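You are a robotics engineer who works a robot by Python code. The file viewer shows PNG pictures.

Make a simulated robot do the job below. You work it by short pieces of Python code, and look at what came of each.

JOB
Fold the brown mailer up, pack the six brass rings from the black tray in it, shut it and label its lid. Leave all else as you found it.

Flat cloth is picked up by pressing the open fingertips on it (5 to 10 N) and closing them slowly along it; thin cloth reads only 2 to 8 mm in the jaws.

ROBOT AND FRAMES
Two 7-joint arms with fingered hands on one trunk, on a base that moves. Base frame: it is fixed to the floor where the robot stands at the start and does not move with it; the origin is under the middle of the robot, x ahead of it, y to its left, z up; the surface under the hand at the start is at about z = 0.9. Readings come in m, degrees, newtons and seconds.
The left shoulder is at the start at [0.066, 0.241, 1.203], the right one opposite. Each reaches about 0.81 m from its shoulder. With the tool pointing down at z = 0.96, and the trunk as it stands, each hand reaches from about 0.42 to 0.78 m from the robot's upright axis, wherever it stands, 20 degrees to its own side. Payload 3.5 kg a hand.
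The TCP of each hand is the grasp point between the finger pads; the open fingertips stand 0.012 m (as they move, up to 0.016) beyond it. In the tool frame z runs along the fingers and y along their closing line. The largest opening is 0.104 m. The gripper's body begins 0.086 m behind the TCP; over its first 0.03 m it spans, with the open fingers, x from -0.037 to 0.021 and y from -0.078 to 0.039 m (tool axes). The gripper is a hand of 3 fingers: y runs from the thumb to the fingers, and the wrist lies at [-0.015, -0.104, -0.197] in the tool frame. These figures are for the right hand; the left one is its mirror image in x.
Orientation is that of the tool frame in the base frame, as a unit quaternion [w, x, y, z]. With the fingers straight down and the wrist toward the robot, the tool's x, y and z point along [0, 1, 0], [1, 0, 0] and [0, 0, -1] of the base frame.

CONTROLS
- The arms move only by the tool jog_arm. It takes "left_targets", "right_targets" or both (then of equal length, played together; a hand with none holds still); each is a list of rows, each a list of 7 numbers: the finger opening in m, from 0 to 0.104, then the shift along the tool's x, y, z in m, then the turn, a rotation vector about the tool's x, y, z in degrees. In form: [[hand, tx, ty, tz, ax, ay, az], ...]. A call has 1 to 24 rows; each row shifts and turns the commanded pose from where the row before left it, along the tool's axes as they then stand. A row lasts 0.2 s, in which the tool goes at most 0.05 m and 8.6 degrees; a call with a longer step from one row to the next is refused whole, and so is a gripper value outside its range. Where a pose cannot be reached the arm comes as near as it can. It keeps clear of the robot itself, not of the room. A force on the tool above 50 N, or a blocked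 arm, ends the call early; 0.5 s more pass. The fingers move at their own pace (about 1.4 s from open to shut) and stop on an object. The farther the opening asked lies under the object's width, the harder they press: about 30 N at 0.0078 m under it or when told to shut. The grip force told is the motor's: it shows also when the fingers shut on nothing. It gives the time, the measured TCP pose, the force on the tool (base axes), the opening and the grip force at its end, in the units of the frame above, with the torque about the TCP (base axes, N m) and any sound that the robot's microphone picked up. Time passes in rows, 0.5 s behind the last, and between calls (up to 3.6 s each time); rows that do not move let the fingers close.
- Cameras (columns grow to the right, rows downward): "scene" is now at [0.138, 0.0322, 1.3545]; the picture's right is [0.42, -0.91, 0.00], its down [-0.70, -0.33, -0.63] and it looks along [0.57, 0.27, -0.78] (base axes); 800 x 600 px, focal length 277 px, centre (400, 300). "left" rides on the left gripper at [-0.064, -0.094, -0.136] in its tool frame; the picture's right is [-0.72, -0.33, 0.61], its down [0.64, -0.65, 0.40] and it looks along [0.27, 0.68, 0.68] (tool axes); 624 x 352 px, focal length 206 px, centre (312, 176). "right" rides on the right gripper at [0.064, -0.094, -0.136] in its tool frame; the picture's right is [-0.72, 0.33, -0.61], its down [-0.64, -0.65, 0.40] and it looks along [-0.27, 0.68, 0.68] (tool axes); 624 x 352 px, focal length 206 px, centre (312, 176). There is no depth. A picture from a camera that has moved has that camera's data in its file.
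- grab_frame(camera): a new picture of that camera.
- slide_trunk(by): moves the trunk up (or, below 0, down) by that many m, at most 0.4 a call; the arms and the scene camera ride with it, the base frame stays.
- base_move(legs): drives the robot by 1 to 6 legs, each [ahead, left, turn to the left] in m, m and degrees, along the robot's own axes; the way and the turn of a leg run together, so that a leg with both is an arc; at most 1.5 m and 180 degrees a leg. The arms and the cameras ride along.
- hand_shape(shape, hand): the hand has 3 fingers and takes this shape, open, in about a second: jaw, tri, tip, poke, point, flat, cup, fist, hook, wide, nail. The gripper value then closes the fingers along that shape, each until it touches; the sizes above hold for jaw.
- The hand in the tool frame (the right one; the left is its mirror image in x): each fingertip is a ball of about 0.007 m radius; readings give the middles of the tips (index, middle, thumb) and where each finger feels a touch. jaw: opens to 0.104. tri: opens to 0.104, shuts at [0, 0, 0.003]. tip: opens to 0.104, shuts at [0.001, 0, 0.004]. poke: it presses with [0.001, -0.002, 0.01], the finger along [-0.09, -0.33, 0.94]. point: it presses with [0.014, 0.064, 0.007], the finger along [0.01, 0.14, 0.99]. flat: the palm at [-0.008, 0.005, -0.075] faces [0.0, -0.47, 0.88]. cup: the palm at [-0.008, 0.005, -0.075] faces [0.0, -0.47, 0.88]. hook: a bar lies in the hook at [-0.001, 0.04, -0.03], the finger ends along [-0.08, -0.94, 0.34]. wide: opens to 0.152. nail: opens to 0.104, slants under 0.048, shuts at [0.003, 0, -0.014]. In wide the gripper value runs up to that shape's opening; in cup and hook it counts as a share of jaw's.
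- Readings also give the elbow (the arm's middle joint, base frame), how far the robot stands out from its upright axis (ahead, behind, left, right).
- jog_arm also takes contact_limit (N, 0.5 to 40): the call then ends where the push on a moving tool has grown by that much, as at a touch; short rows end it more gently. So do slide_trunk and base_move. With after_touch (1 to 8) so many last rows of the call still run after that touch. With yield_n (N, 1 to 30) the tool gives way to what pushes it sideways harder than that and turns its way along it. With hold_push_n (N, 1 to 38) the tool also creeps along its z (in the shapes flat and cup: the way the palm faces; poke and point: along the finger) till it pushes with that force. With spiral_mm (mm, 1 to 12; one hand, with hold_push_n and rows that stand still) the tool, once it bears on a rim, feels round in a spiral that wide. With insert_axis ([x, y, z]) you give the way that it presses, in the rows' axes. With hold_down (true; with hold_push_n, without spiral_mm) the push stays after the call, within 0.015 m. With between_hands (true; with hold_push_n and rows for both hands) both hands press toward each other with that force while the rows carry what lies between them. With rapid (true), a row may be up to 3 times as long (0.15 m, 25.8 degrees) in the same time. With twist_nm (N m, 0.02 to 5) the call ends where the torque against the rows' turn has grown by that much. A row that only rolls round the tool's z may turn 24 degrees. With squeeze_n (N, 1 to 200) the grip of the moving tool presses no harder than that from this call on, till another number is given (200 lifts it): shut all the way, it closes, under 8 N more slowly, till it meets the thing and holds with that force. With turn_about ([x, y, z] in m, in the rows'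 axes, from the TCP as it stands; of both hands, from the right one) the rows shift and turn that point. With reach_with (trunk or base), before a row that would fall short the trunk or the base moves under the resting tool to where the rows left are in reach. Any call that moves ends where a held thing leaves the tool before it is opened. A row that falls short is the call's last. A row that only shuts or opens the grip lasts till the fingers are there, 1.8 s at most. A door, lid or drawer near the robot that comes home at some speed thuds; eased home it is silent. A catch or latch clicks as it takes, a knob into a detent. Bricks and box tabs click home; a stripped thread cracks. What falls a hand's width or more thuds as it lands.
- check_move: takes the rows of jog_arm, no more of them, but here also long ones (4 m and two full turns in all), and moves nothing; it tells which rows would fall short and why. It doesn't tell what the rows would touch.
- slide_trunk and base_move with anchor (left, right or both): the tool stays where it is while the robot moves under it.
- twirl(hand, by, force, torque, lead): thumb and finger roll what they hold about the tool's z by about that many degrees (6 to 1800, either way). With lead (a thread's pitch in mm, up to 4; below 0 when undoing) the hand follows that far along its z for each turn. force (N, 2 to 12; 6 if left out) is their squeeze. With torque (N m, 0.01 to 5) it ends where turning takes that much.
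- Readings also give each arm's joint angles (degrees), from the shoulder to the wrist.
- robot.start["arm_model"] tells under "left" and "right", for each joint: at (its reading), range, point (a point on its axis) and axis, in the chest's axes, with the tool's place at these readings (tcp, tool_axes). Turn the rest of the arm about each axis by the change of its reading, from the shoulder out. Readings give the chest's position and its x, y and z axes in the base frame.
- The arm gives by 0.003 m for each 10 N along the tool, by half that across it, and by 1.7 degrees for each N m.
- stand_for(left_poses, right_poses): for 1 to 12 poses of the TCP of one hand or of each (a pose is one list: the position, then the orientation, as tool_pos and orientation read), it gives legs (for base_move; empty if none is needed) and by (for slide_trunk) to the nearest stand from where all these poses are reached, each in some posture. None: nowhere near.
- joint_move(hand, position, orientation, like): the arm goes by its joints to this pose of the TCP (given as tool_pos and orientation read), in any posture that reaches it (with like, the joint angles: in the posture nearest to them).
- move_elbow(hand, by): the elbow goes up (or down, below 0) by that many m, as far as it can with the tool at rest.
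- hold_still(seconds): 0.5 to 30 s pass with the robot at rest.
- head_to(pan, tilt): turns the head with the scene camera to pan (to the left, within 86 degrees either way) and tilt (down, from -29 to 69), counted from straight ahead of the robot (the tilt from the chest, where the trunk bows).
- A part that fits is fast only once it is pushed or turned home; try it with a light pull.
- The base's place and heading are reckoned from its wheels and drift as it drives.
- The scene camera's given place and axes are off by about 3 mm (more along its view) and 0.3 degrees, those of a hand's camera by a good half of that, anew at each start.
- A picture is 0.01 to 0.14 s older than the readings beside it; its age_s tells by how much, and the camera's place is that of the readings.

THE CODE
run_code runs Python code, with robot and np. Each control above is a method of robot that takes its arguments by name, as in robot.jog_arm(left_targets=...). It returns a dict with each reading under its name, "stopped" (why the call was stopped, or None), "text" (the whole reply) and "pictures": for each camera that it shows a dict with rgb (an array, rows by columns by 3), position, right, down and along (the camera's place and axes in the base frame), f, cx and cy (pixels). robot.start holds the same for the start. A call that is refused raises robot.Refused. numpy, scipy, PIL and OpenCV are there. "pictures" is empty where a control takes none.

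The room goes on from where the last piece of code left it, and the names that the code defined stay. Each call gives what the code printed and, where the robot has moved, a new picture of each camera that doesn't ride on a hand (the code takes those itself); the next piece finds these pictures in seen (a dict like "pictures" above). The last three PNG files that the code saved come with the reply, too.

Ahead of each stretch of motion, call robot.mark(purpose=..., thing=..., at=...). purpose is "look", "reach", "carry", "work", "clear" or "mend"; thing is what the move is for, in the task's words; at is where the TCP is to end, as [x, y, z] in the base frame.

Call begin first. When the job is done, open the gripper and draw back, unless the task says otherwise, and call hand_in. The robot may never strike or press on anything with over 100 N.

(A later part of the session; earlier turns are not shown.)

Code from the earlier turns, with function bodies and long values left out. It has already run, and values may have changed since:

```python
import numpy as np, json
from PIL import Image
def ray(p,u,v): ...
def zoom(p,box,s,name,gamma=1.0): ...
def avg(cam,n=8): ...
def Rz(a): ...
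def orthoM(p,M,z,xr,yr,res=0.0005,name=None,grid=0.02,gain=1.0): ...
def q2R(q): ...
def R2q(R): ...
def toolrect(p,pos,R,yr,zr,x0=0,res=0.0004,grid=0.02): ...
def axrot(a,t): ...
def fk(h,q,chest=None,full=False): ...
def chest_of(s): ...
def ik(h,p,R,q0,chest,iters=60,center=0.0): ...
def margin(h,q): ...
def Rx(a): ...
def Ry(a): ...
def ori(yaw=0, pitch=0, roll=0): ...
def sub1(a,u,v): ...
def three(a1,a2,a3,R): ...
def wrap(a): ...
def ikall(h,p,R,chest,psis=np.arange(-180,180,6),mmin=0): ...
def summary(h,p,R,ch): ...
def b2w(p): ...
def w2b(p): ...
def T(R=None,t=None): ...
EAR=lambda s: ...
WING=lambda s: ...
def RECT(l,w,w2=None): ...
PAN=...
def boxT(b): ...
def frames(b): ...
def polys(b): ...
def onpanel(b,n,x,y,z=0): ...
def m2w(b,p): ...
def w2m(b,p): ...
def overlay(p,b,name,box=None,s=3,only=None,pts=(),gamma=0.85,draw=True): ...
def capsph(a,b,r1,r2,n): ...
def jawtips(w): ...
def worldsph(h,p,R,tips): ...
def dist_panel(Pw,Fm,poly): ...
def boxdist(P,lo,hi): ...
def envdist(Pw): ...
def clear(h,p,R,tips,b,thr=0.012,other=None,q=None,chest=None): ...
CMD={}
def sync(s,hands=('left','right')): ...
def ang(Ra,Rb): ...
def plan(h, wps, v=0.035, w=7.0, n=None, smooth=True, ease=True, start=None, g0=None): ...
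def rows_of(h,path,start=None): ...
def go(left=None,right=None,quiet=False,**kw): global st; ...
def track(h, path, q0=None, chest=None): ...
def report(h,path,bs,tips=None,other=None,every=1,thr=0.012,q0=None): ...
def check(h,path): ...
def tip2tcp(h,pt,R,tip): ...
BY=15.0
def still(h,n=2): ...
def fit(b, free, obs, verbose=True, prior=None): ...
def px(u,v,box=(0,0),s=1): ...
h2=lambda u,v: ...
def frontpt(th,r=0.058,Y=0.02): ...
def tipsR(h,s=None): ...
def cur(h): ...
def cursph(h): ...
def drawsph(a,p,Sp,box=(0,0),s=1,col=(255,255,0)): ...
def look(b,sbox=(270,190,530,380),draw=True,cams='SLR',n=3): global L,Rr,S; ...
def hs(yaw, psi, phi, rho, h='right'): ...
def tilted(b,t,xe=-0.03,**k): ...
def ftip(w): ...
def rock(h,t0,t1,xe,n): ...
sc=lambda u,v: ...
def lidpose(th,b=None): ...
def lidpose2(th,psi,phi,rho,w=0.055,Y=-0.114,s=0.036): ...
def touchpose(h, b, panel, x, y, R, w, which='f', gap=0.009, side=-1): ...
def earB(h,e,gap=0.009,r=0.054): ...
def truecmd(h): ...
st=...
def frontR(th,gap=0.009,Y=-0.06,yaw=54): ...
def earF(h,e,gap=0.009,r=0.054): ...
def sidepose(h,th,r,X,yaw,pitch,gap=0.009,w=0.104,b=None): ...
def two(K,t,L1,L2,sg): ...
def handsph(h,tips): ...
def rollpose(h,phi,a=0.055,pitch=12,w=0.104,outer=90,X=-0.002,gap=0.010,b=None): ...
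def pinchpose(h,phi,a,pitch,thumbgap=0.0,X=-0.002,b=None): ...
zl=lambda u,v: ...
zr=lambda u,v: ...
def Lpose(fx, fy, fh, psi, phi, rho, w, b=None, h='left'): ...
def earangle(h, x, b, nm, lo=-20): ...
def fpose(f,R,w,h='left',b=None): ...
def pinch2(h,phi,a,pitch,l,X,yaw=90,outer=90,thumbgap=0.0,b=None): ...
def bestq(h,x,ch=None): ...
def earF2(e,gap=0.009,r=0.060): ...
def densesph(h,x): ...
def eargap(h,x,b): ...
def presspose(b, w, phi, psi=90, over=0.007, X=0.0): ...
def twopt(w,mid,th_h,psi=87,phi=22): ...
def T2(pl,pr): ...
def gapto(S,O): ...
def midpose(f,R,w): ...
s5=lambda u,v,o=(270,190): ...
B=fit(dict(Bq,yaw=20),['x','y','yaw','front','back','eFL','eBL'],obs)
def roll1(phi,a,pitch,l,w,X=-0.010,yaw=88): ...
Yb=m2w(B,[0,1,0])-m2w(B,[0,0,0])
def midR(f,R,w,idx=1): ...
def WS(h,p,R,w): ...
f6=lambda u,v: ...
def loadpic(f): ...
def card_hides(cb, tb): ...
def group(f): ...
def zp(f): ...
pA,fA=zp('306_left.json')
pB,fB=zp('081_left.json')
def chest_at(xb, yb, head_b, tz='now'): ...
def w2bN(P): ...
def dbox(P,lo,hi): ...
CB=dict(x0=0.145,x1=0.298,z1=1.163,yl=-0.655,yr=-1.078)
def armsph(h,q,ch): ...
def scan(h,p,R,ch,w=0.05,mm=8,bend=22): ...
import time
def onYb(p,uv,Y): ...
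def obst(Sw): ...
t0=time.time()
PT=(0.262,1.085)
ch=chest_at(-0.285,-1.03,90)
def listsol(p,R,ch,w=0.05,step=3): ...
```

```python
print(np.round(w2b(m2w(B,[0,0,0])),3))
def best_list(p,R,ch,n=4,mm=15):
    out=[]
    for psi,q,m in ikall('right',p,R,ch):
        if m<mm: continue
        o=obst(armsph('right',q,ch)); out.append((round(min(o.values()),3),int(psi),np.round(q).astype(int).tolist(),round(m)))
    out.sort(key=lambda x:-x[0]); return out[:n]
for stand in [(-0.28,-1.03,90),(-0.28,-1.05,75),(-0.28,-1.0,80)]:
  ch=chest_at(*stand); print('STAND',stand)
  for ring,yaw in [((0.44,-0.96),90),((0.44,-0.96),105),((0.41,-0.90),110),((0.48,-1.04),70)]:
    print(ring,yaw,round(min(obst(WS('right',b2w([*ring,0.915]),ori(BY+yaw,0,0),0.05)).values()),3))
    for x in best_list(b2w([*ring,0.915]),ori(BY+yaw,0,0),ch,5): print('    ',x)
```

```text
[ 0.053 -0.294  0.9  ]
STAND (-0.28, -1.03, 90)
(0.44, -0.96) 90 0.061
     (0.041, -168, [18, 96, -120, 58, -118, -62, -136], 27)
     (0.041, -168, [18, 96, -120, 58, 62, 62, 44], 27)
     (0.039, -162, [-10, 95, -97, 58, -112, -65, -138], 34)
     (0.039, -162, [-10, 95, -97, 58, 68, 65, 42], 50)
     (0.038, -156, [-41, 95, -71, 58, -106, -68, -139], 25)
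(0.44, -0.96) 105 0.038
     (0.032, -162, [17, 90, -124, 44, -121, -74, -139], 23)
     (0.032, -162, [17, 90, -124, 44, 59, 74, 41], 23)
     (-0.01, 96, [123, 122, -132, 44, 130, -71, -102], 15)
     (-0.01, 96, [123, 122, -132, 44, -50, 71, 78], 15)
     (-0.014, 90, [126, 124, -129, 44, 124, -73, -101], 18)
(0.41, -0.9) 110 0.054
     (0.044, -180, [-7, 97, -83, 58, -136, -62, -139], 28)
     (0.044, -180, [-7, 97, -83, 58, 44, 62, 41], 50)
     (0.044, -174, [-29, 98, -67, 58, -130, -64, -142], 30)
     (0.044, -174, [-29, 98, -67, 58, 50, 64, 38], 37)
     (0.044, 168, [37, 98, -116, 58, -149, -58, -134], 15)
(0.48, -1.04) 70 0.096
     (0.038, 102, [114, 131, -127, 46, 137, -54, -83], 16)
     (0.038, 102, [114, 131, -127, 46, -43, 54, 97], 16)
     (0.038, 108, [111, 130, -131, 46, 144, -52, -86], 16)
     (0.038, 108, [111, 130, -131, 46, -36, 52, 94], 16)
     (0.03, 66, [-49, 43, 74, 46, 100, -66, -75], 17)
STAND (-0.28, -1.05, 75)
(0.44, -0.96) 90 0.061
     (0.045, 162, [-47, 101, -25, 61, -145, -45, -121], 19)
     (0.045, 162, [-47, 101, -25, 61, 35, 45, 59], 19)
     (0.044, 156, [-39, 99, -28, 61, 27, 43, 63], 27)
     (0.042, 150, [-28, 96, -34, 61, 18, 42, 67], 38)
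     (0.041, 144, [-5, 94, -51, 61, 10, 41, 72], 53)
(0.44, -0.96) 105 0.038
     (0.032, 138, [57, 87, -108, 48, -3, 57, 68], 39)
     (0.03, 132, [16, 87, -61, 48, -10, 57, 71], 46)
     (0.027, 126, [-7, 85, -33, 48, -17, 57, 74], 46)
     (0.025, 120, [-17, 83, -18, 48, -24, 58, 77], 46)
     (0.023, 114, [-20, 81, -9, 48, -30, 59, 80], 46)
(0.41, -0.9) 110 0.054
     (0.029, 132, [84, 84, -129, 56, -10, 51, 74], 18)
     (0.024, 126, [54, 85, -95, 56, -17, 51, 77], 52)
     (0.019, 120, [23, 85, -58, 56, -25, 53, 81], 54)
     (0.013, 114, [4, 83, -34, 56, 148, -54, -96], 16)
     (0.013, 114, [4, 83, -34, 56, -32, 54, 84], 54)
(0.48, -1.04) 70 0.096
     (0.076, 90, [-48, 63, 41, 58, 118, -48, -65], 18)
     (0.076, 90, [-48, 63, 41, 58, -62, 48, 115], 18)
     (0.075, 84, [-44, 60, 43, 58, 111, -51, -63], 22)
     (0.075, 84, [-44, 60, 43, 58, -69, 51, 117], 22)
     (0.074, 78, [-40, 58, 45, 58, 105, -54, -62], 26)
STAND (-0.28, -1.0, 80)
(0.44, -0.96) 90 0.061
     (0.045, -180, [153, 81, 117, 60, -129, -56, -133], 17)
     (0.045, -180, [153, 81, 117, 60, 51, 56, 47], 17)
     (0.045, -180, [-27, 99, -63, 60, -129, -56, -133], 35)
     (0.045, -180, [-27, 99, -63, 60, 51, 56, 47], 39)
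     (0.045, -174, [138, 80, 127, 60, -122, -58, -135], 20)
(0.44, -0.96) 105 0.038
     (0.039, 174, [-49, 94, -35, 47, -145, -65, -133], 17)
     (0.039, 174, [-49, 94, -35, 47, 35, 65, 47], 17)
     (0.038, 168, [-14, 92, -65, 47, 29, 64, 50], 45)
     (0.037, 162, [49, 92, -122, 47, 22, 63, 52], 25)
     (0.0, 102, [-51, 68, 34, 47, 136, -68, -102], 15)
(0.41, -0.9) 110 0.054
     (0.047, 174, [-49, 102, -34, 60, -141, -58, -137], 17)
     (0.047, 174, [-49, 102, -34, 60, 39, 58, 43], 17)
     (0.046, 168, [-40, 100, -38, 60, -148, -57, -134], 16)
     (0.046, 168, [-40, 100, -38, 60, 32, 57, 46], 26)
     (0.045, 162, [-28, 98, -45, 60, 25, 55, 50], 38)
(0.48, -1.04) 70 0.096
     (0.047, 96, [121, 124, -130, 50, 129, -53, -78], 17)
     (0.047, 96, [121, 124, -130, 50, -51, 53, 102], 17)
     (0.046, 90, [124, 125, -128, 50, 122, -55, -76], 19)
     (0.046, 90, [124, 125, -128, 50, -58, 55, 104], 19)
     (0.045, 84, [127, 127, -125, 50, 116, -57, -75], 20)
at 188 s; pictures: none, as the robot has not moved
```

```python
t_=track('right',[(cur('right')[0],cur('right')[1],0.05)]); print(t_)
BX=dict(B); c_=b2w([0.115,-0.38,0.9]); BX.update(x=c_[0],y=c_[1],yaw=BY)
def trip(ring,yaw,drop=(0.11,-0.42),dyaw=80):
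    Rg=ori(BY+yaw,0,0)
    w=0.04
    return [(b2w([ring[0],ring[1],0.96]),Rg,w),(b2w([ring[0]-0.01,ring[1]+0.03,1.09]),ori(BY+0.5*(yaw+90),3,0),w),
            (b2w([0.36,-0.80,1.19]),ori(BY+85,20,0),w),(b2w([0.22,-0.66,1.19]),ori(BY+82,25,0),w),
            (b2w([0.12,-0.50,1.07]),ori(BY+dyaw,15,0),w),(b2w([drop[0],drop[1],0.97]),ori(BY+dyaw,6,0),w),(b2w([drop[0],drop[1],0.92]),ori(BY+dyaw,5,0),w)]
def evalpath(path,q0,ch,b=None,verbose=False,h='right'):
    qs=track(h,path,q0=np.array(q0,float),chest=ch)
    worst=(9,None); mm=99; qq=[]
    for x,s_ in zip(path,qs):
        q=np.array(s_[0] if isinstance(s_,tuple) else s_,float); qq.append(q)
        o=obst(np.vstack([armsph(h,q,ch),WS(h,x[0],x[1],x[2])])); k=min(o,key=o.get)
        err=np.linalg.norm(fk(h,q,ch)[0]-x[0])
        if o[k]<worst[0]: worst=(round(o[k],3),k)
        mm=min(mm,margin(h,q))
        if verbose: print(np.round(w2b(x[0]),3),np.round(q).astype(int).tolist(),k,round(o[k],3),'err',round(err,4),np.round(w2b(fk(h,q,ch,True)[2][3]),2), clear(h,x[0],x[1],jawtips(x[2]),b,thr=0.02) if b else '')
    return worst,round(mm),qq
ch=chest_at(-0.28,-1.02,88)
p0=b2w([0.44,-0.96,0.915]); R0=ori(BY+90,0,0)
for x in best_list(p0,R0,ch,8): print(x)
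q0=[x for x in best_list(p0,R0,ch,8) if x[2][5]>0][0][2]
path=plan('right',trip((0.44,-0.96),90),v=0.045,start=(p0,R0),g0=0.04)
w_,mm,qq=evalpath(path,q0,ch,BX,True); print(w_,mm)
```

```text
[array([ 50.20482881,   7.8298647 , -49.12740384,  67.84489836,
        77.72181585, -50.7981767 , -45.82943276])]
(0.042, -180, [41, 98, -131, 58, -130, -57, -133], 16)
(0.042, -180, [41, 98, -131, 58, 50, 57, 47], 16)
(0.042, -174, [24, 97, -120, 58, -124, -59, -135], 27)
(0.042, -174, [24, 97, -120, 58, 56, 59, 45], 27)
(0.042, -168, [0, 96, -101, 58, -118, -62, -137], 35)
(0.042, -168, [0, 96, -101, 58, 62, 62, 43], 46)
(0.04, -162, [152, 84, 101, 58, -112, -65, -138], 18)
(0.04, -162, [152, 84, 101, 58, 68, 65, 42], 18)
[ 0.44  -0.96   0.939] [73, 112, -133, 62, 10, 49, 66] card 0.049 err 0.0001 [ 0.25 -1.09  1.32] []
[ 0.44  -0.959  0.983] [63, 117, -120, 67, 6, 49, 71] sill 0.045 err 0.0001 [ 0.24 -1.1   1.35] []
[ 0.437 -0.951  1.028] [57, 122, -110, 72, 3, 50, 76] card 0.046 err 0.0001 [ 0.23 -1.11  1.38] []
[ 0.433 -0.938  1.071] [52, 127, -102, 76, 1, 51, 81] sill 0.05 err 0.0 [ 0.22 -1.12  1.4 ] []
[ 0.427 -0.922  1.104] [50, 130, -97, 80, 0, 51, 84] sill 0.057 err 0.0 [ 0.21 -1.12  1.42] []
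[ 0.414 -0.894  1.137] [49, 134, -92, 86, 2, 49, 87] sill 0.072 err 0.0 [ 0.19 -1.13  1.44] []
[ 0.396 -0.859  1.167] [48, 137, -86, 92, 4, 44, 90] card 0.081 err 0.0 [ 0.18 -1.14  1.45] []
[ 0.375 -0.822  1.186] [49, 139, -82, 100, 6, 37, 93] card 0.063 err 0.0 [ 0.18 -1.14  1.45] []
[ 0.352 -0.789  1.19 ] [51, 139, -80, 107, 6, 29, 94] card 0.042 err 0.0 [ 0.18 -1.14  1.45] []
[ 0.322 -0.759  1.19 ] [49, 139, -76, 114, 9, 20, 94] card 0.017 err 0.0 [ 0.18 -1.14  1.46] ['thumb-card:18']
[ 0.289 -0.728  1.19 ] [46, 138, -71, 121, 15, 10, 91] card 0.011 err 0.0 [ 0.18 -1.13  1.46] ['thumb-card:11']
[ 0.255 -0.697  1.19 ] [61, 130, -71, 127, 87, -12, 17] card 0.037 err 0.0 [ 0.2  -1.14  1.41] []
[ 0.225 -0.666  1.19 ] [75, 122, -74, 131, 63, -26, 39] card 0.062 err 0.0 [ 0.23 -1.12  1.36] []
[ 0.201 -0.635  1.185] [76, 113, -73, 132, 55, -35, 49] card 0.084 err 0.0 [ 0.25 -1.08  1.34] []
[ 0.176 -0.603  1.168] [81, 103, -77, 131, 49, -44, 54] card 0.1 err 0.0 [ 0.26 -1.04  1.32] []
[ 0.154 -0.571  1.142] [85, 94, -84, 127, 43, -49, 60] card 0.102 err 0.0001 [ 0.26 -0.99  1.31] []
[ 0.136 -0.54   1.111] [71, 85, -74, 122, 38, -52, 63] card 0.087 err 0.0 [ 0.26 -0.94  1.29] []
[ 0.123 -0.51   1.08 ] [73, 77, -79, 115, 36, -52, 65] card 0.076 err 0.0 [ 0.25 -0.9   1.28] []
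[ 0.116 -0.479  1.051] [74, 69, -82, 105, 37, -51, 63] card 0.071 err 0.0 [ 0.24 -0.87  1.26] []
[ 0.112 -0.444  1.018] [74, 61, -83, 92, 40, -48, 59] card 0.074 err 0.0 [ 0.22 -0.83  1.25] []
[ 0.11  -0.422  0.982] [72, 53, -84, 80, 44, -45, 54] card 0.081 err 0.0001 [ 0.19 -0.81  1.23] ['thumb-lR:19', 'thumb-iR:19']
[ 0.11  -0.42   0.941] [68, 50, -83, 74, 43, -41, 52] card 0.082 err 0.0 [ 0.18 -0.8   1.21] ['thumb-iR:18']
[ 0.11 -0.42  0.92] [65, 48, -82, 71, 43, -39, 52] card 0.083 err 0.0 [ 0.17 -0.8   1.2 ] ['fing-bench:11', 'thumb-bench:7', 'fing-base:8', 'thumb-base:4', 'thumb-iR:19']
(0.011, 'card') 8
at 188 s; pictures: none, as the robot has not moved
```

```python
def wristof(h,p,R): return p+R@np.array([-0.015*(1 if h=='right' else -1),-0.104,-0.197])
for h,s in [('left',1),('right',-1)]:
    for roll in [-12,0,12]:
        R=ori(B['yaw']-s*88,0,roll); p=m2w(B,[0.015,s*0.118,0.052])
        tp=jawtips(0.03)*(np.array([-1,1,1]) if h=='left' else 1)
        print(h,roll,np.round(w2m(B,wristof(h,p,R)),3),clear(h,p,R,tp,B,thr=0.03),np.round(bestq(h,(p,R,0.03))))
def wallclr(h,q,ch): return round(min(obst(armsph(h,q,ch)).values()),3)
for tz in ['now','start']:
  for stand in [(0.22,-1.68,105),(0.26,-1.68,115),(0.28,-1.68,125)]:
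    ch=chest_at(*stand,tz); row=[]
    for ring in [(0.40,-0.88),(0.48,-0.88),(0.44,-1.04)]:
        for pit in [0,8]:
            bl=best_list(b2w([*ring,0.915]),ori(BY+90,pit,0),ch,1)
            row.append((bl[0][0],bl[0][2][3]) if bl else None)
    print(tz,stand,row)
```

```text
left -12 [0.004 0.223 0.249] ['fing-eFL:21', 'thumb-eFL:19', 'fing-eBL:12', 'thumb-eBL:13', 'fing-oL:15', 'thumb-oL:10', 'fing-lL:21', 'thumb-lL:19', 'fing-iL:8', 'thumb-iL:17'] [ 65.  37. -76.  85.  86. -51. -31.]
left 0 [0.026 0.222 0.249] ['fing-eFL:17', 'thumb-eFL:23', 'fing-eBL:14', 'thumb-eBL:14', 'palm-wL:28', 'flange-wL:18', 'fing-oL:17', 'thumb-oL:11', 'fing-lL:23', 'thumb-lL:20', 'fing-iL:10', 'thumb-iL:18'] [ 71.  34. -84.  78. 101. -53. -50.]
left 12 [0.048 0.218 0.249] ['fing-eFL:13', 'thumb-eFL:26', 'fing-eBL:12', 'thumb-eBL:13', 'palm-wL:19', 'flange-wL:4', 'wrist-wL:17', 'fing-oL:15', 'thumb-oL:10', 'fing-lL:23', 'thumb-lL:20', 'fing-iL:8', 'thumb-iL:17'] [ 72.  30. -84.  70. 109. -61. -67.]
right -12 [ 0.048 -0.218  0.249] ['fing-eFR:16', 'thumb-eFR:26', 'fing-eBR:12', 'thumb-eBR:13', 'palm-wR:19', 'flange-wR:4', 'wrist-wR:17', 'fing-oR:15', 'thumb-oR:10', 'fing-lR:23', 'thumb-lR:20', 'fing-iR:8', 'thumb-iR:17'] [ 77.  22. -91.  51. 121. -70. -88.]
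right 0 [ 0.026 -0.222  0.249] ['fing-eFR:20', 'thumb-eFR:23', 'fing-eBR:13', 'thumb-eBR:14', 'palm-wR:28', 'flange-wR:18', 'fing-oR:16', 'thumb-oR:11', 'fing-lR:25', 'thumb-lR:20', 'fing-iR:9', 'thumb-iR:18'] [ 73.  28. -84.  62. 111. -63. -72.]
right 12 [ 0.004 -0.223  0.249] ['fing-eFR:23', 'thumb-eFR:19', 'fing-eBR:10', 'thumb-eBR:13', 'fing-oR:13', 'thumb-oR:10', 'fing-lR:21', 'thumb-lR:19', 'fing-iR:6', 'thumb-iR:17'] [ 72.  32. -83.  71. 105. -54. -55.]
now (0.22, -1.68, 105) [None, None, None, None, (0.119, 83), (0.145, 88)]
now (0.26, -1.68, 115) [None, (0.097, 34), None, (0.058, 35), (0.119, 93), (0.13, 98)]
now (0.28, -1.68, 125) [(0.09, 44), (0.097, 55), (0.047, 44), (0.059, 55), (0.119, 102), (0.137, 106)]
start (0.22, -1.68, 105) [(0.09, 28), (0.097, 48), (0.047, 24), (0.059, 46), (0.119, 99), (0.145, 105)]
start (0.26, -1.68, 115) [(0.09, 54), (0.097, 65), (0.047, 54), (0.059, 65), (0.119, 109), (0.14, 114)]
start (0.28, -1.68, 125) [(0.09, 68), (0.097, 77), (0.047, 67), (0.059, 76), (0.119, 116), (0.145, 121)]
at 188 s; pictures: none, as the robot has not moved
```

```python
truecmd('right'); truecmd('left')
wo=0.036
RRc=ori(B['yaw']+89,0,8); pRc=m2w(B,[0.015,-0.120,0.052])
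RLc=ori(B['yaw']-89,0,-8); pLc=m2w(B,[0.015,0.1184,0.052])
wpsR=[(m2w(B,[0.030,0.070,0.098]),ori(B['yaw']+74,20,5),0.05),
      (m2w(B,[0.020,-0.02,0.112]),ori(B['yaw']+82,8,7),0.04),
      (m2w(B,[0.015,-0.105,0.112]),RRc,wo),
      (m2w(B,[0.015,-0.120,0.092]),RRc,wo),
      (pRc,RRc,wo)]
pathR=plan('right',wpsR,v=0.04)
n=len(pathR); print(n)
pl0,Rl0=CMD['left']
pathL=[(pl0,Rl0,0.0)]*3+plan('left',[(pl0+[0,0,0.002]-0.0015*Yb,Rl0,0.028),(pLc,RLc,0.028)],n=n-3,g0=0.028)
report('right',pathR,B,other=cursph('left'),thr=0.008)
report('left',pathL,B,thr=0.006)
print([round(gapto(WS('right',*a),WS('left',b_[0],b_[1],max(b_[2],0.012))),3) for a,b_ in zip(pathR,pathL)])
check('right',pathR); check('left',pathL)
```

```text
8
0 ([52, 10, -51, 72, 77, -53, -40], 33) ['fing-other:9']
1 ([55, 14, -51, 75, 78, -59, -39], 36) ['fing-other:16']
2 ([58, 18, -52, 75, 80, -65, -41], 40) []
3 ([60, 21, -53, 75, 83, -70, -45], 44) []
4 ([62, 25, -54, 74, 86, -74, -49], 41) []
5 ([62, 27, -53, 73, 86, -77, -54], 37) []
6 ([59, 26, -53, 69, 85, -75, -59], 40) []
7 ([58, 25, -53, 67, 85, -73, -61], 41) []
0 ([87, 33, -116, 81, -51, 34, 117], 30) ['fing-eFL:-3', 'thumb-eFL:0', 'fing-eBL:-1', 'fing-oL:0', 'thumb-oL:-3', 'fing-iL:-7', 'thumb-iL:4']
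1 ([87, 33, -116, 81, -51, 34, 117], 30) ['fing-eFL:-3', 'thumb-eFL:0', 'fing-eBL:-1', 'fing-oL:0', 'thumb-oL:-3', 'fing-iL:-7', 'thumb-iL:4']
2 ([87, 33, -116, 81, -51, 34, 117], 30) ['fing-eFL:-3', 'thumb-eFL:0', 'fing-eBL:-1', 'fing-oL:0', 'thumb-oL:-3', 'fing-iL:-7', 'thumb-iL:4']
3 ([87, 33, -116, 81, -52, 34, 119], 30) []
4 ([89, 33, -117, 83, -54, 33, 123], 30) []
5 ([90, 33, -117, 83, -56, 32, 128], 30) []
6 ([90, 33, -116, 83, -58, 32, 131], 30) []
7 ([91, 33, -116, 82, -58, 32, 132], 30) []
[np.float64(0.009), np.float64(0.016), np.float64(0.047), np.float64(0.073), np.float64(0.106), np.float64(0.132), np.float64(0.131), np.float64(0.131)]
check right every row is in reach
right fingertips at the last pose, as now bent (base frame): [[0.494, 0.056, 0.948], [0.511, 0.06, 0.949], [0.514, -0.011, 0.95]]
check left every row is in reach
left fingertips at the last pose, as now bent (base frame): [[0.424, 0.235, 0.948], [0.438, 0.242, 0.95], [0.418, 0.255, 0.95]]
at 188 s; pictures: scene
```

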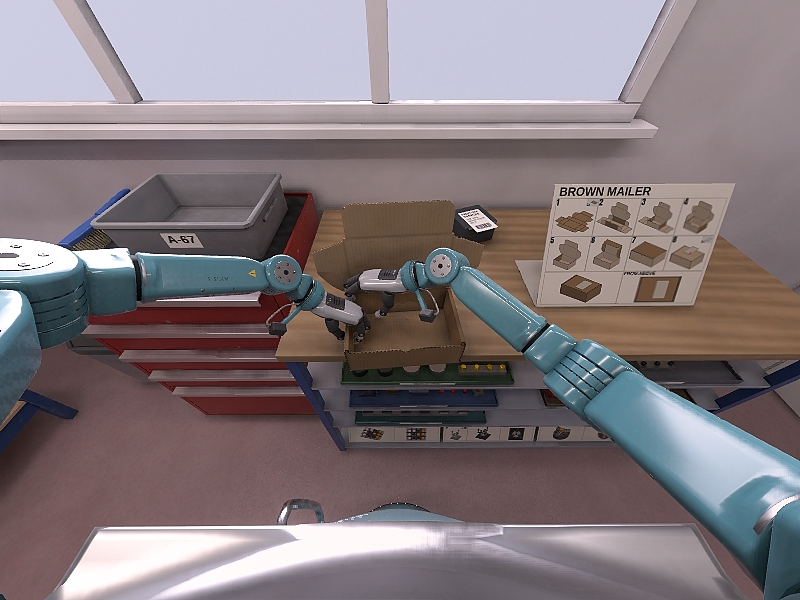

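```python
pathR=plan('right',wpsR,n=11)
pathL=[(pl0,Rl0,0.0)]*4+plan('left',[(pl0+[0,0,0.002]-0.0015*Yb,Rl0,0.028),(pLc,RLc,0.028)],n=7,g0=0.028)
for x in pathR: print(np.round(w2m(B,x[0]),3),round(x[2],3),clear('right',x[0],x[1],jawtips(x[2]),B,thr=0.009))
robot.mark(purpose='reach',thing='brown mailer (both side walls)',at=list(map(float,pRc)))
r=go(left=pathL,right=pathR,squeeze_n=20)
look(B)
```

```text
[0.032 0.074 0.093] 0.052 []
[0.027 0.057 0.103] 0.048 []
[0.024 0.031 0.108] 0.045 []
[0.022 0.002 0.111] 0.042 []
[ 0.019 -0.026  0.112] 0.04 []
[ 0.017 -0.054  0.112] 0.038 []
[ 0.016 -0.082  0.112] 0.037 []
[ 0.015 -0.105  0.112] 0.036 []
[ 0.015 -0.12   0.091] 0.036 []
[ 0.015 -0.12   0.065] 0.036 ['fing-iR:9']
[ 0.015 -0.12   0.052] 0.036 ['fing-iR:9']
t 190.6 stopped None
  left [0.4219, 0.2484, 0.9528] [0.001, 0.967, 0.253, 0.0] F [-0.7, -0.6, -1.0] w 0.0273 gf 0.0 q [93.0, 32.6, -120.1, 82.3, -52.9, 30.1, 128.5] elb [0.1679, 0.4577, 1.2871]
  right [0.5053, 0.0232, 0.9516] [0.0, -0.099, 0.995, -0.001] F [-0.2, 0.2, -0.1] w 0.0367 gf 0.1 q [56.3, 24.5, -50.6, 66.8, 82.7, -74.7, -60.8] elb [0.3275, -0.2538, 1.1464]
   left joints allow a turn about the tool's z of : [70.0, -20.0]
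   right joints allow a turn about the tool's z of : [200.0, -40.0]
   heard : click, click
   stops so far : 1, the hardest at 50 N
   err mm left [-0.7  2.   0.8] 0.3
   err mm right [-1.   0.1 -0.4] 0.2
at 191 s; pictures: scene, o0.png, o1.png, o2.png
```

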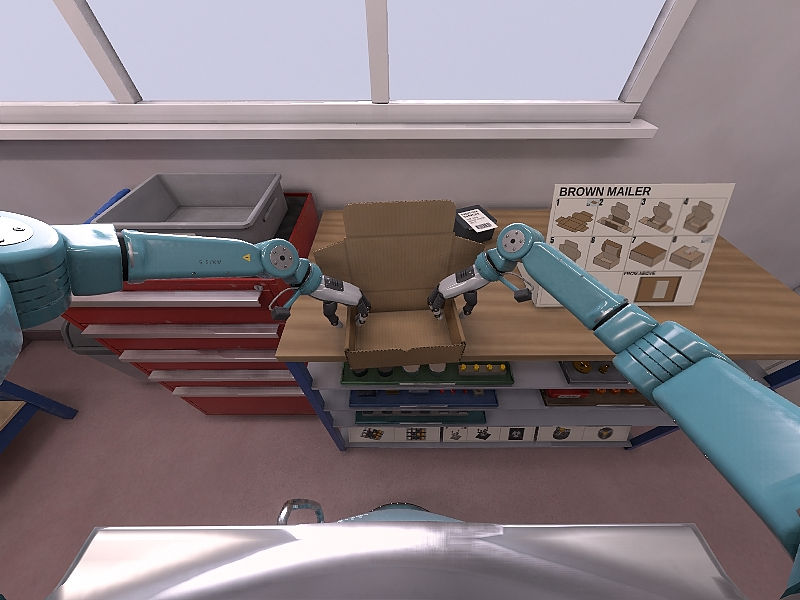

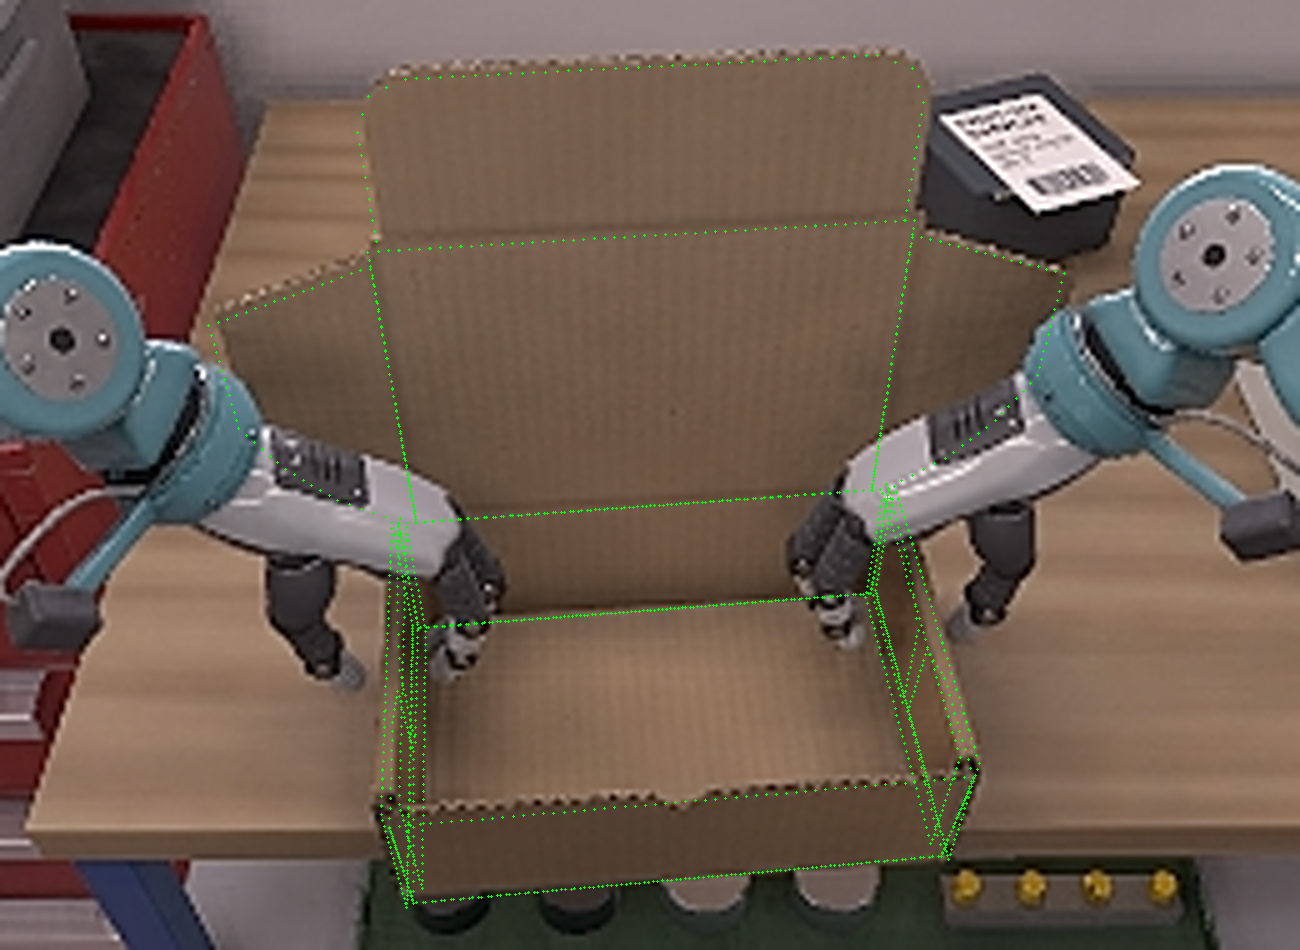

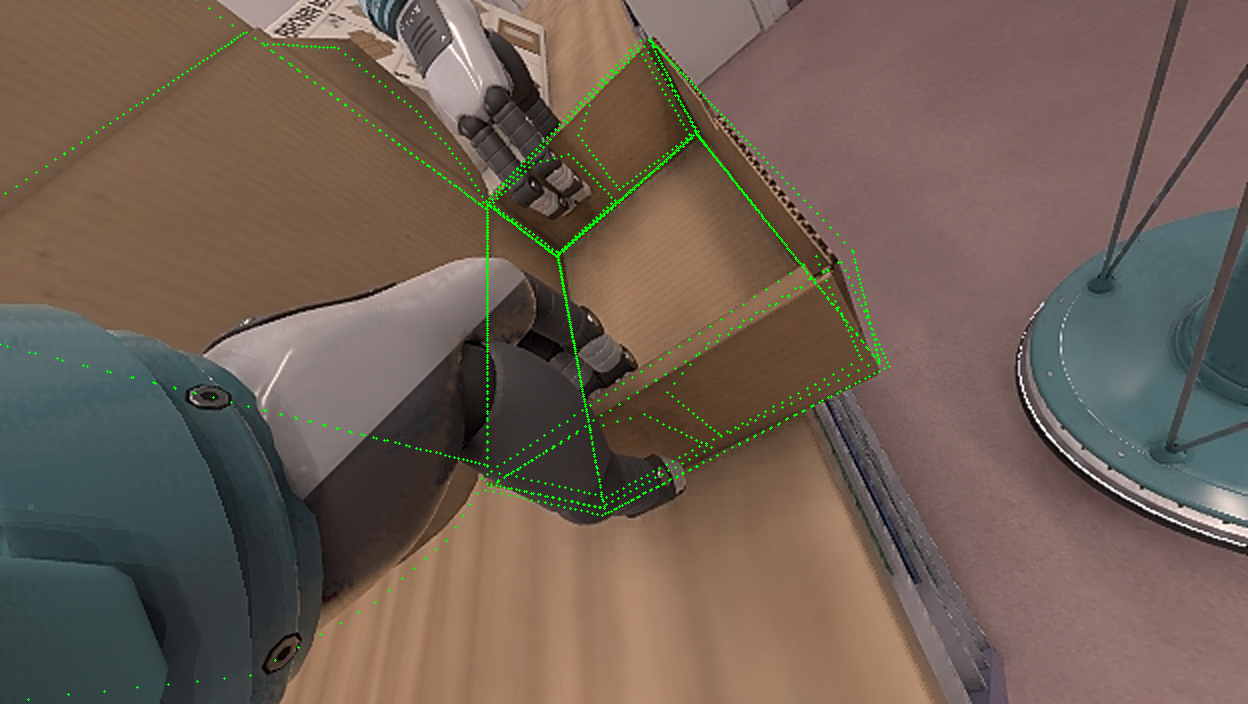

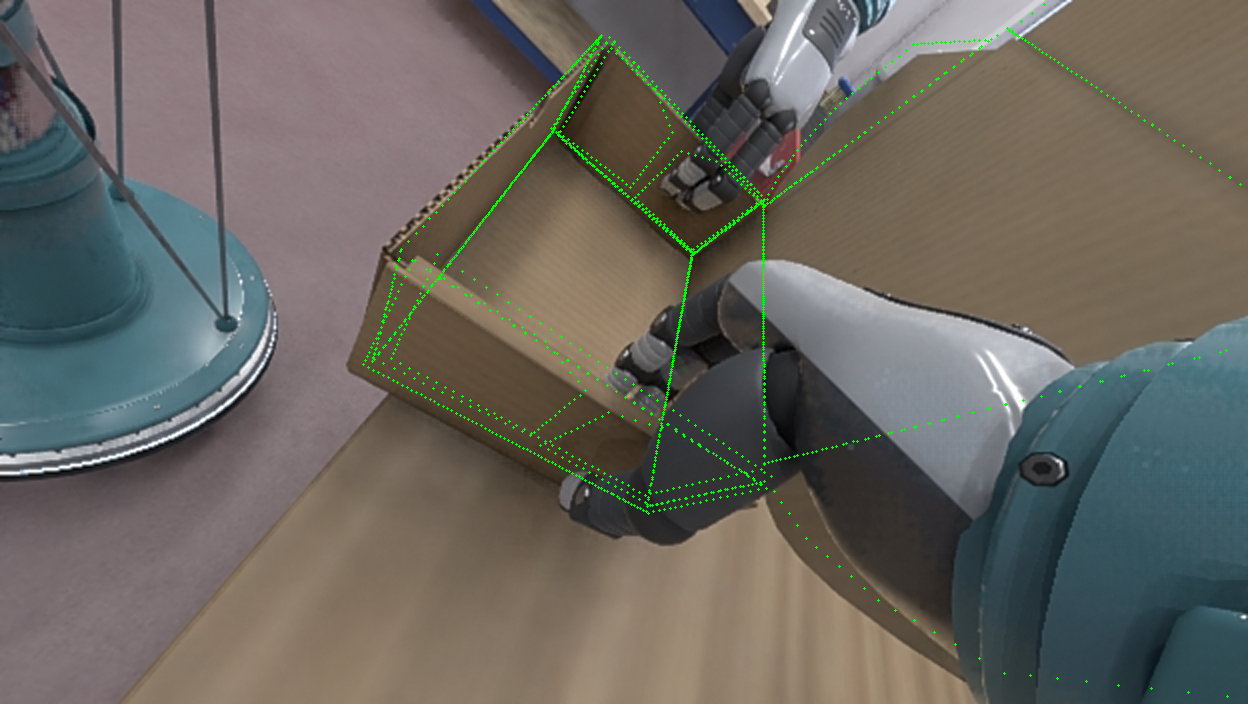

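```python
L=avg('left',8);Rr=avg('right',8)
zoom(Rr,(260,10,400,140),8,'z0.png',0.6)
zoom(L,(225,10,365,140),8,'z1.png',0.6)
a=Image.fromarray((255*(L['rgb']/255.)**0.7).astype(np.uint8)).crop((360,110,450,200)).resize((630,630),Image.BICUBIC)
b_=Image.fromarray((255*(Rr['rgb']/255.)**0.7).astype(np.uint8)).crop((165,110,255,200)).resize((630,630),Image.BICUBIC).transpose(Image.FLIP_LEFT_RIGHT)
M_=Image.new('RGB',(1260,630)); M_.paste(a,(0,0)); M_.paste(b_,(630,0)); M_.save('z2.png')
```

```text
at 191 s; pictures: z0.png, z1.png, z2.png
```

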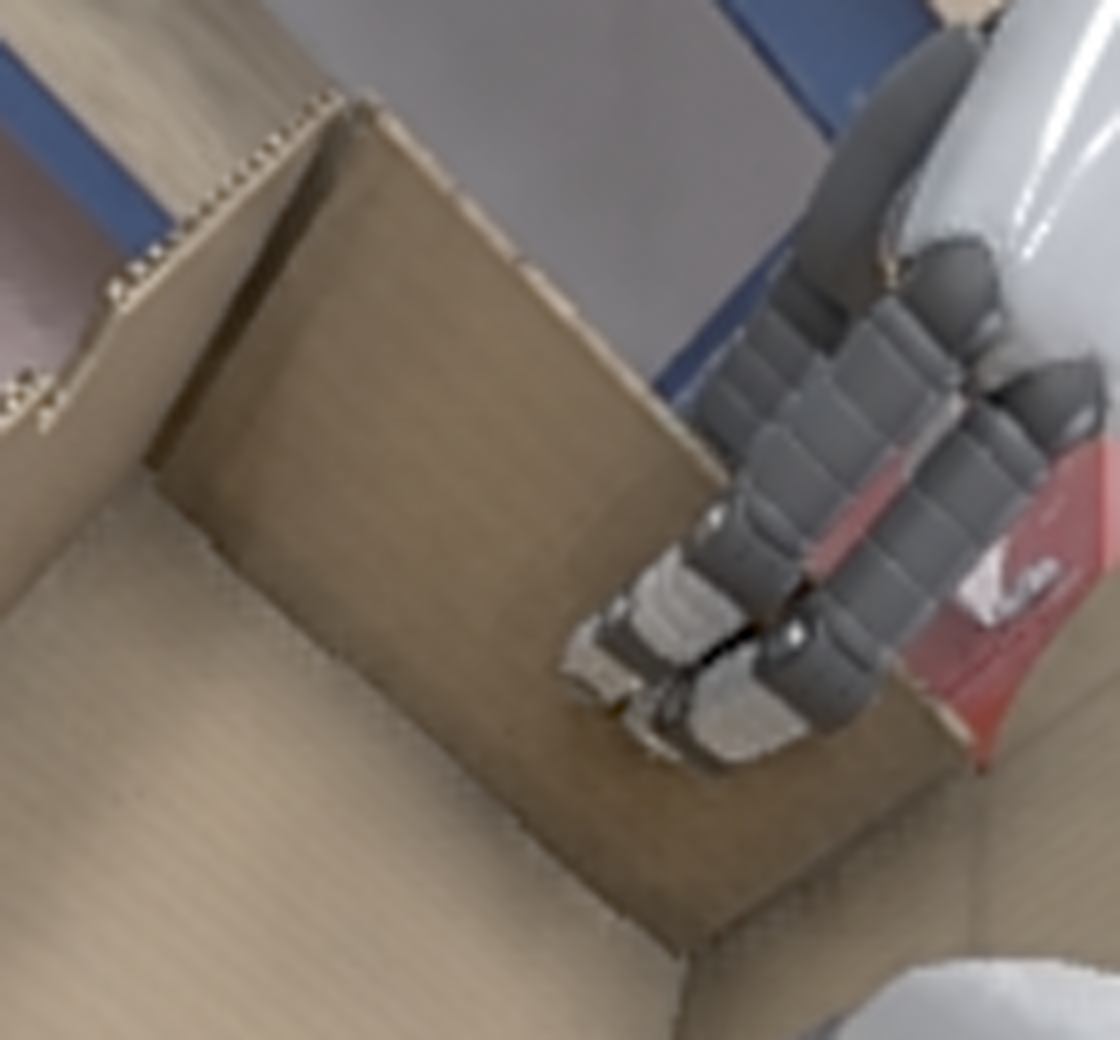

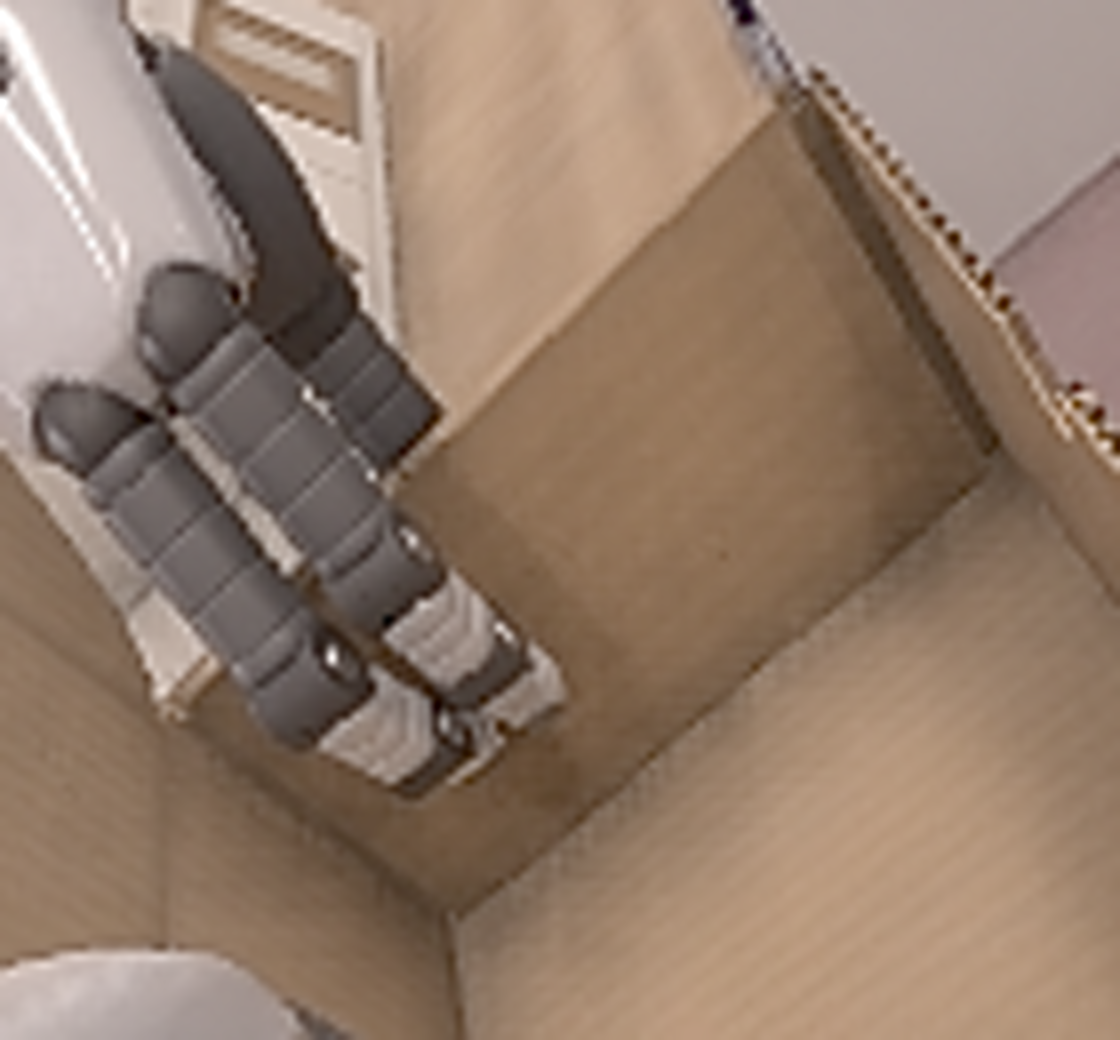

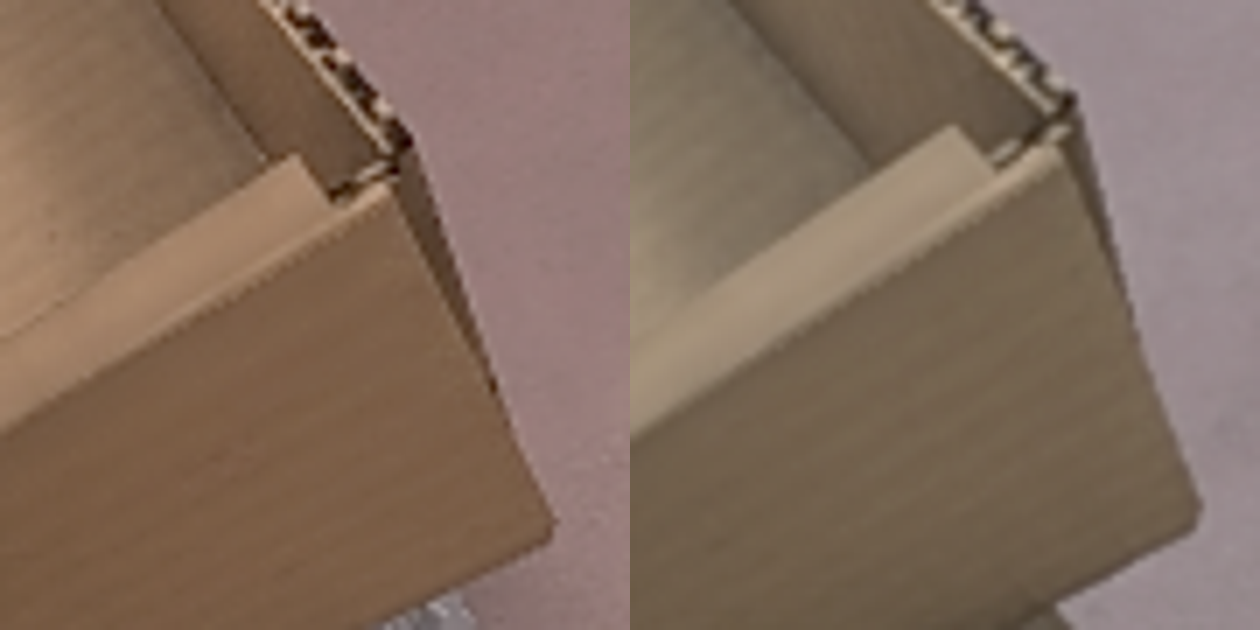

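```python
from scipy.ndimage import map_coordinates
def projN(p,P):
    d=P-p['position']; z=d@p['along']; return np.stack([p['cx']+p['f']*(d@p['right'])/z,p['cy']+p['f']*(d@p['down'])/z],-1)
def sample(p,P):
    uv=projN(p,P.reshape(-1,3)); 
    return np.stack([map_coordinates(p['rgb'][...,c].astype(float),[uv[:,1]-0.5,uv[:,0]-0.5],order=3,mode='nearest') for c in range(3)],-1).reshape(P.shape[:-1]+(3,))
def m2wN(b,P):
    o=m2w(b,[0,0,0]); A=np.stack([m2w(b,e)-o for e in np.eye(3)],1); return P@A.T+o
xs=np.arange(-0.085,0.085,0.00025); zs=np.arange(0.095,-0.012,-0.00025)
ims=[]
for p,Y in [(Rr,0.111),(L,-0.113)]:
    G=np.stack(list(np.meshgrid(xs,zs))[:1]+[np.full((len(zs),len(xs)),Y)]+[np.meshgrid(xs,zs)[1]],-1)
    im=sample(p,m2wN(B,G)); im=(255*(np.clip(im,0,255)/im.max())**0.6).astype(np.uint8).copy()
    for z in [0.0028,0.0808]:
        im[int((0.095-z)/0.00025),::12]=(0,255,0)
    ims.append(im)
Image.fromarray(np.vstack(ims)).resize((1020,1284),Image.BICUBIC).save('z0.png')
```

```text
at 191 s; pictures: z0.png
```

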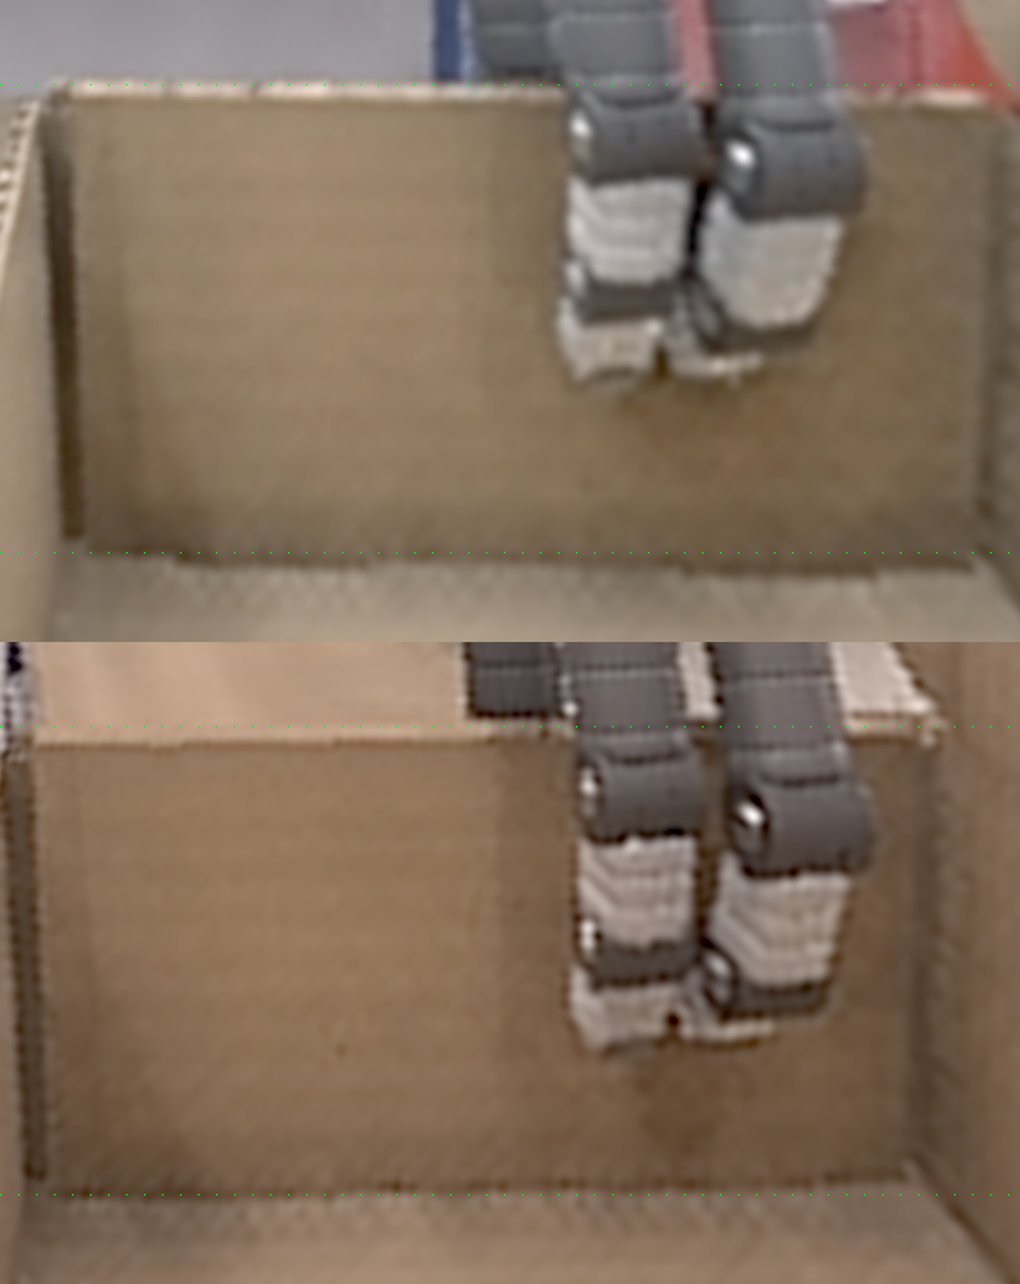

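```python
B['front']=88
def carry_path(Bfrom,Bto,zs,n,grips=(0.0,0.0),via=None):
    pass
def rel_hand(h,b):
    p,R=CMD[h]; Rb=Rz(b['yaw']) if np.shape(Rz(0))==(3,3) else None
    return Rb.T@(p-m2w(b,[0,0,0])),Rb.T@R
print(np.round(Rz(90),2))
robot.mark(purpose='carry',thing='brown mailer',at=list(map(float,pRc+[-0.05,-0.01,0.04])))
r=go(left=[(pLc,RLc,0.0)],right=[(pRc,RRc,0.0)],squeeze_n=20)
print(r['left_fingertips'],r['right_fingertips'])
```

```text
[[ 0. -1.  0.]
 [ 1.  0.  0.]
 [ 0.  0.  1.]]
t 192.6 stopped None
  left [0.4224, 0.2484, 0.9523] [0.001, 0.967, 0.253, 0.0] F [0.3, 0.6, 0.5] w 0.0071 gf 20.3 q [92.8, 32.6, -119.9, 82.2, -52.8, 30.2, 128.3] elb [0.1679, 0.4577, 1.2871]
  right [0.5053, 0.0235, 0.9516] [-0.001, -0.1, 0.995, -0.001] F [0.0, 0.4, 0.1] w 0.0047 gf 19.6 q [56.3, 24.4, -50.6, 66.8, 82.7, -74.7, -60.8] elb [0.3273, -0.2542, 1.1436]
   left_mean force : [0.13, -0.03, 0.01]
   left_touch : [[-0.0054, 0.0055, 0.0045], [0.0125, 0.0096, 0.0026], [-0.0004, -0.0032, 0.002]]
   right_mean force : [-0.09, 0.14, 0.02]
   right_touch : [[0.0028, 0.0021, 0.0043], [-0.0124, 0.003, 0.0039], [-0.0013, -0.008, 0.0032]]
   left joints allow a turn about the tool's z of : [70.0, -20.0]
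   right joints allow a turn about the tool's z of : [200.0, -40.0]
   stops so far : 1, the hardest at 50 N
   err mm left [-0.2  2.   0.3] 0.3
   err mm right [-1.   0.4 -0.4] 0.2
[[-0.0053, 0.0089, 0.0041], [0.0114, 0.0127, 0.0032], [0.0006, -0.0074, 0.0024]] [[0.0032, 0.0063, 0.0044], [-0.0109, 0.0081, 0.0034], [-0.0012, -0.0114, 0.0026]]
at 193 s; pictures: scene
```

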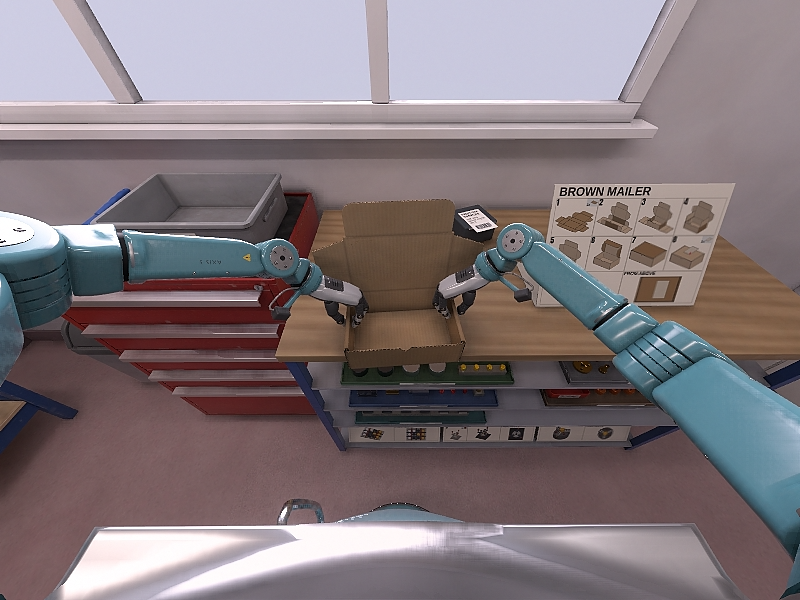

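```python
def robpose(): 
    x,y,hd=st['robot x, y, heading']; return np.array([x,y,0.]),hd
def r2w(p):
    o,hd=robpose(); return o+Rz(hd)@np.array(p,float)
def w2r(p):
    o,hd=robpose(); return Rz(hd).T@(np.array(p,float)-o)
def twohand(c0,yaw0,wps,n,grip=0.0):
    # wps: list of (centre xyz, yaw); hands ride rigidly with the box
    rel={h:(Rz(yaw0).T@(CMD[h][0]-c0),Rz(yaw0).T@CMD[h][1]) for h in ('left','right')}
    pth=plan('right',[(np.array(c),Rz(y),grip) for c,y in wps],n=n,start=(np.array(c0),Rz(yaw0)),g0=grip)
    return {h:[(x[0]+x[1]@rel[h][0],x[1]@rel[h][1],grip) for x in pth] for h in rel}
c0=m2w(B,[0,0,0]); hd=robpose()[1]
c1=r2w([0.445,-0.02,0.945])
P=twohand(c0,B['yaw'],[(c0+[0,0,0.018],B['yaw']),(c1,hd)],6)
for h in P:
    qs=track(h,P[h]); print(h,np.round(qs[-1]),round(margin(h,qs[-1])))
r=go(left=P['left'],right=P['right'])
look(dict(B,x=c1[0],y=c1[1],yaw=hd),draw=False,cams='LR')
```

```text
left [ 101.   37. -121.   96.  -59.   31.  136.] 26
right [ 48.  35. -44.  96.  78. -77. -40.] 38
t 194.2 stopped None
  left [0.3835, 0.2279, 0.9972] [0.002, 0.978, 0.21, 0.003] F [-0.1, -0.3, 0.4] w 0.0072 gf 20.0 q [101.9, 36.4, -123.5, 96.3, -56.1, 29.6, 134.1] elb [0.1519, 0.4714, 1.3278]
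  right [0.4467, -0.0017, 0.9974] [-0.001, -0.053, 0.999, -0.003] F [-0.6, -0.3, -0.5] w 0.0044 gf 20.2 q [51.3, 37.7, -49.8, 95.9, 81.1, -73.6, -39.1] elb [0.3053, -0.3255, 1.1483]
   left_touch : [[-0.0072, 0.0053, 0.004], [0.011, 0.0077, 0.0031], [-0.0011, -0.0037, 0.0022]]
   right_touch : [[0.0038, 0.0006, 0.0038], [-0.0115, 0.0034, 0.0036], [0.0003, -0.0081, 0.003]]
   left joints allow a turn about the tool's z of : [330.0, -10.0]
   right joints allow a turn about the tool's z of : [110.0, -140.0]
   stops so far : 1, the hardest at 50 N
   err mm left [-0.   1.1  0.2] 0.4
   err mm right [0.7 1.6 0.4] 0.4
at 194 s; pictures: scene, o1.png, o2.png
```

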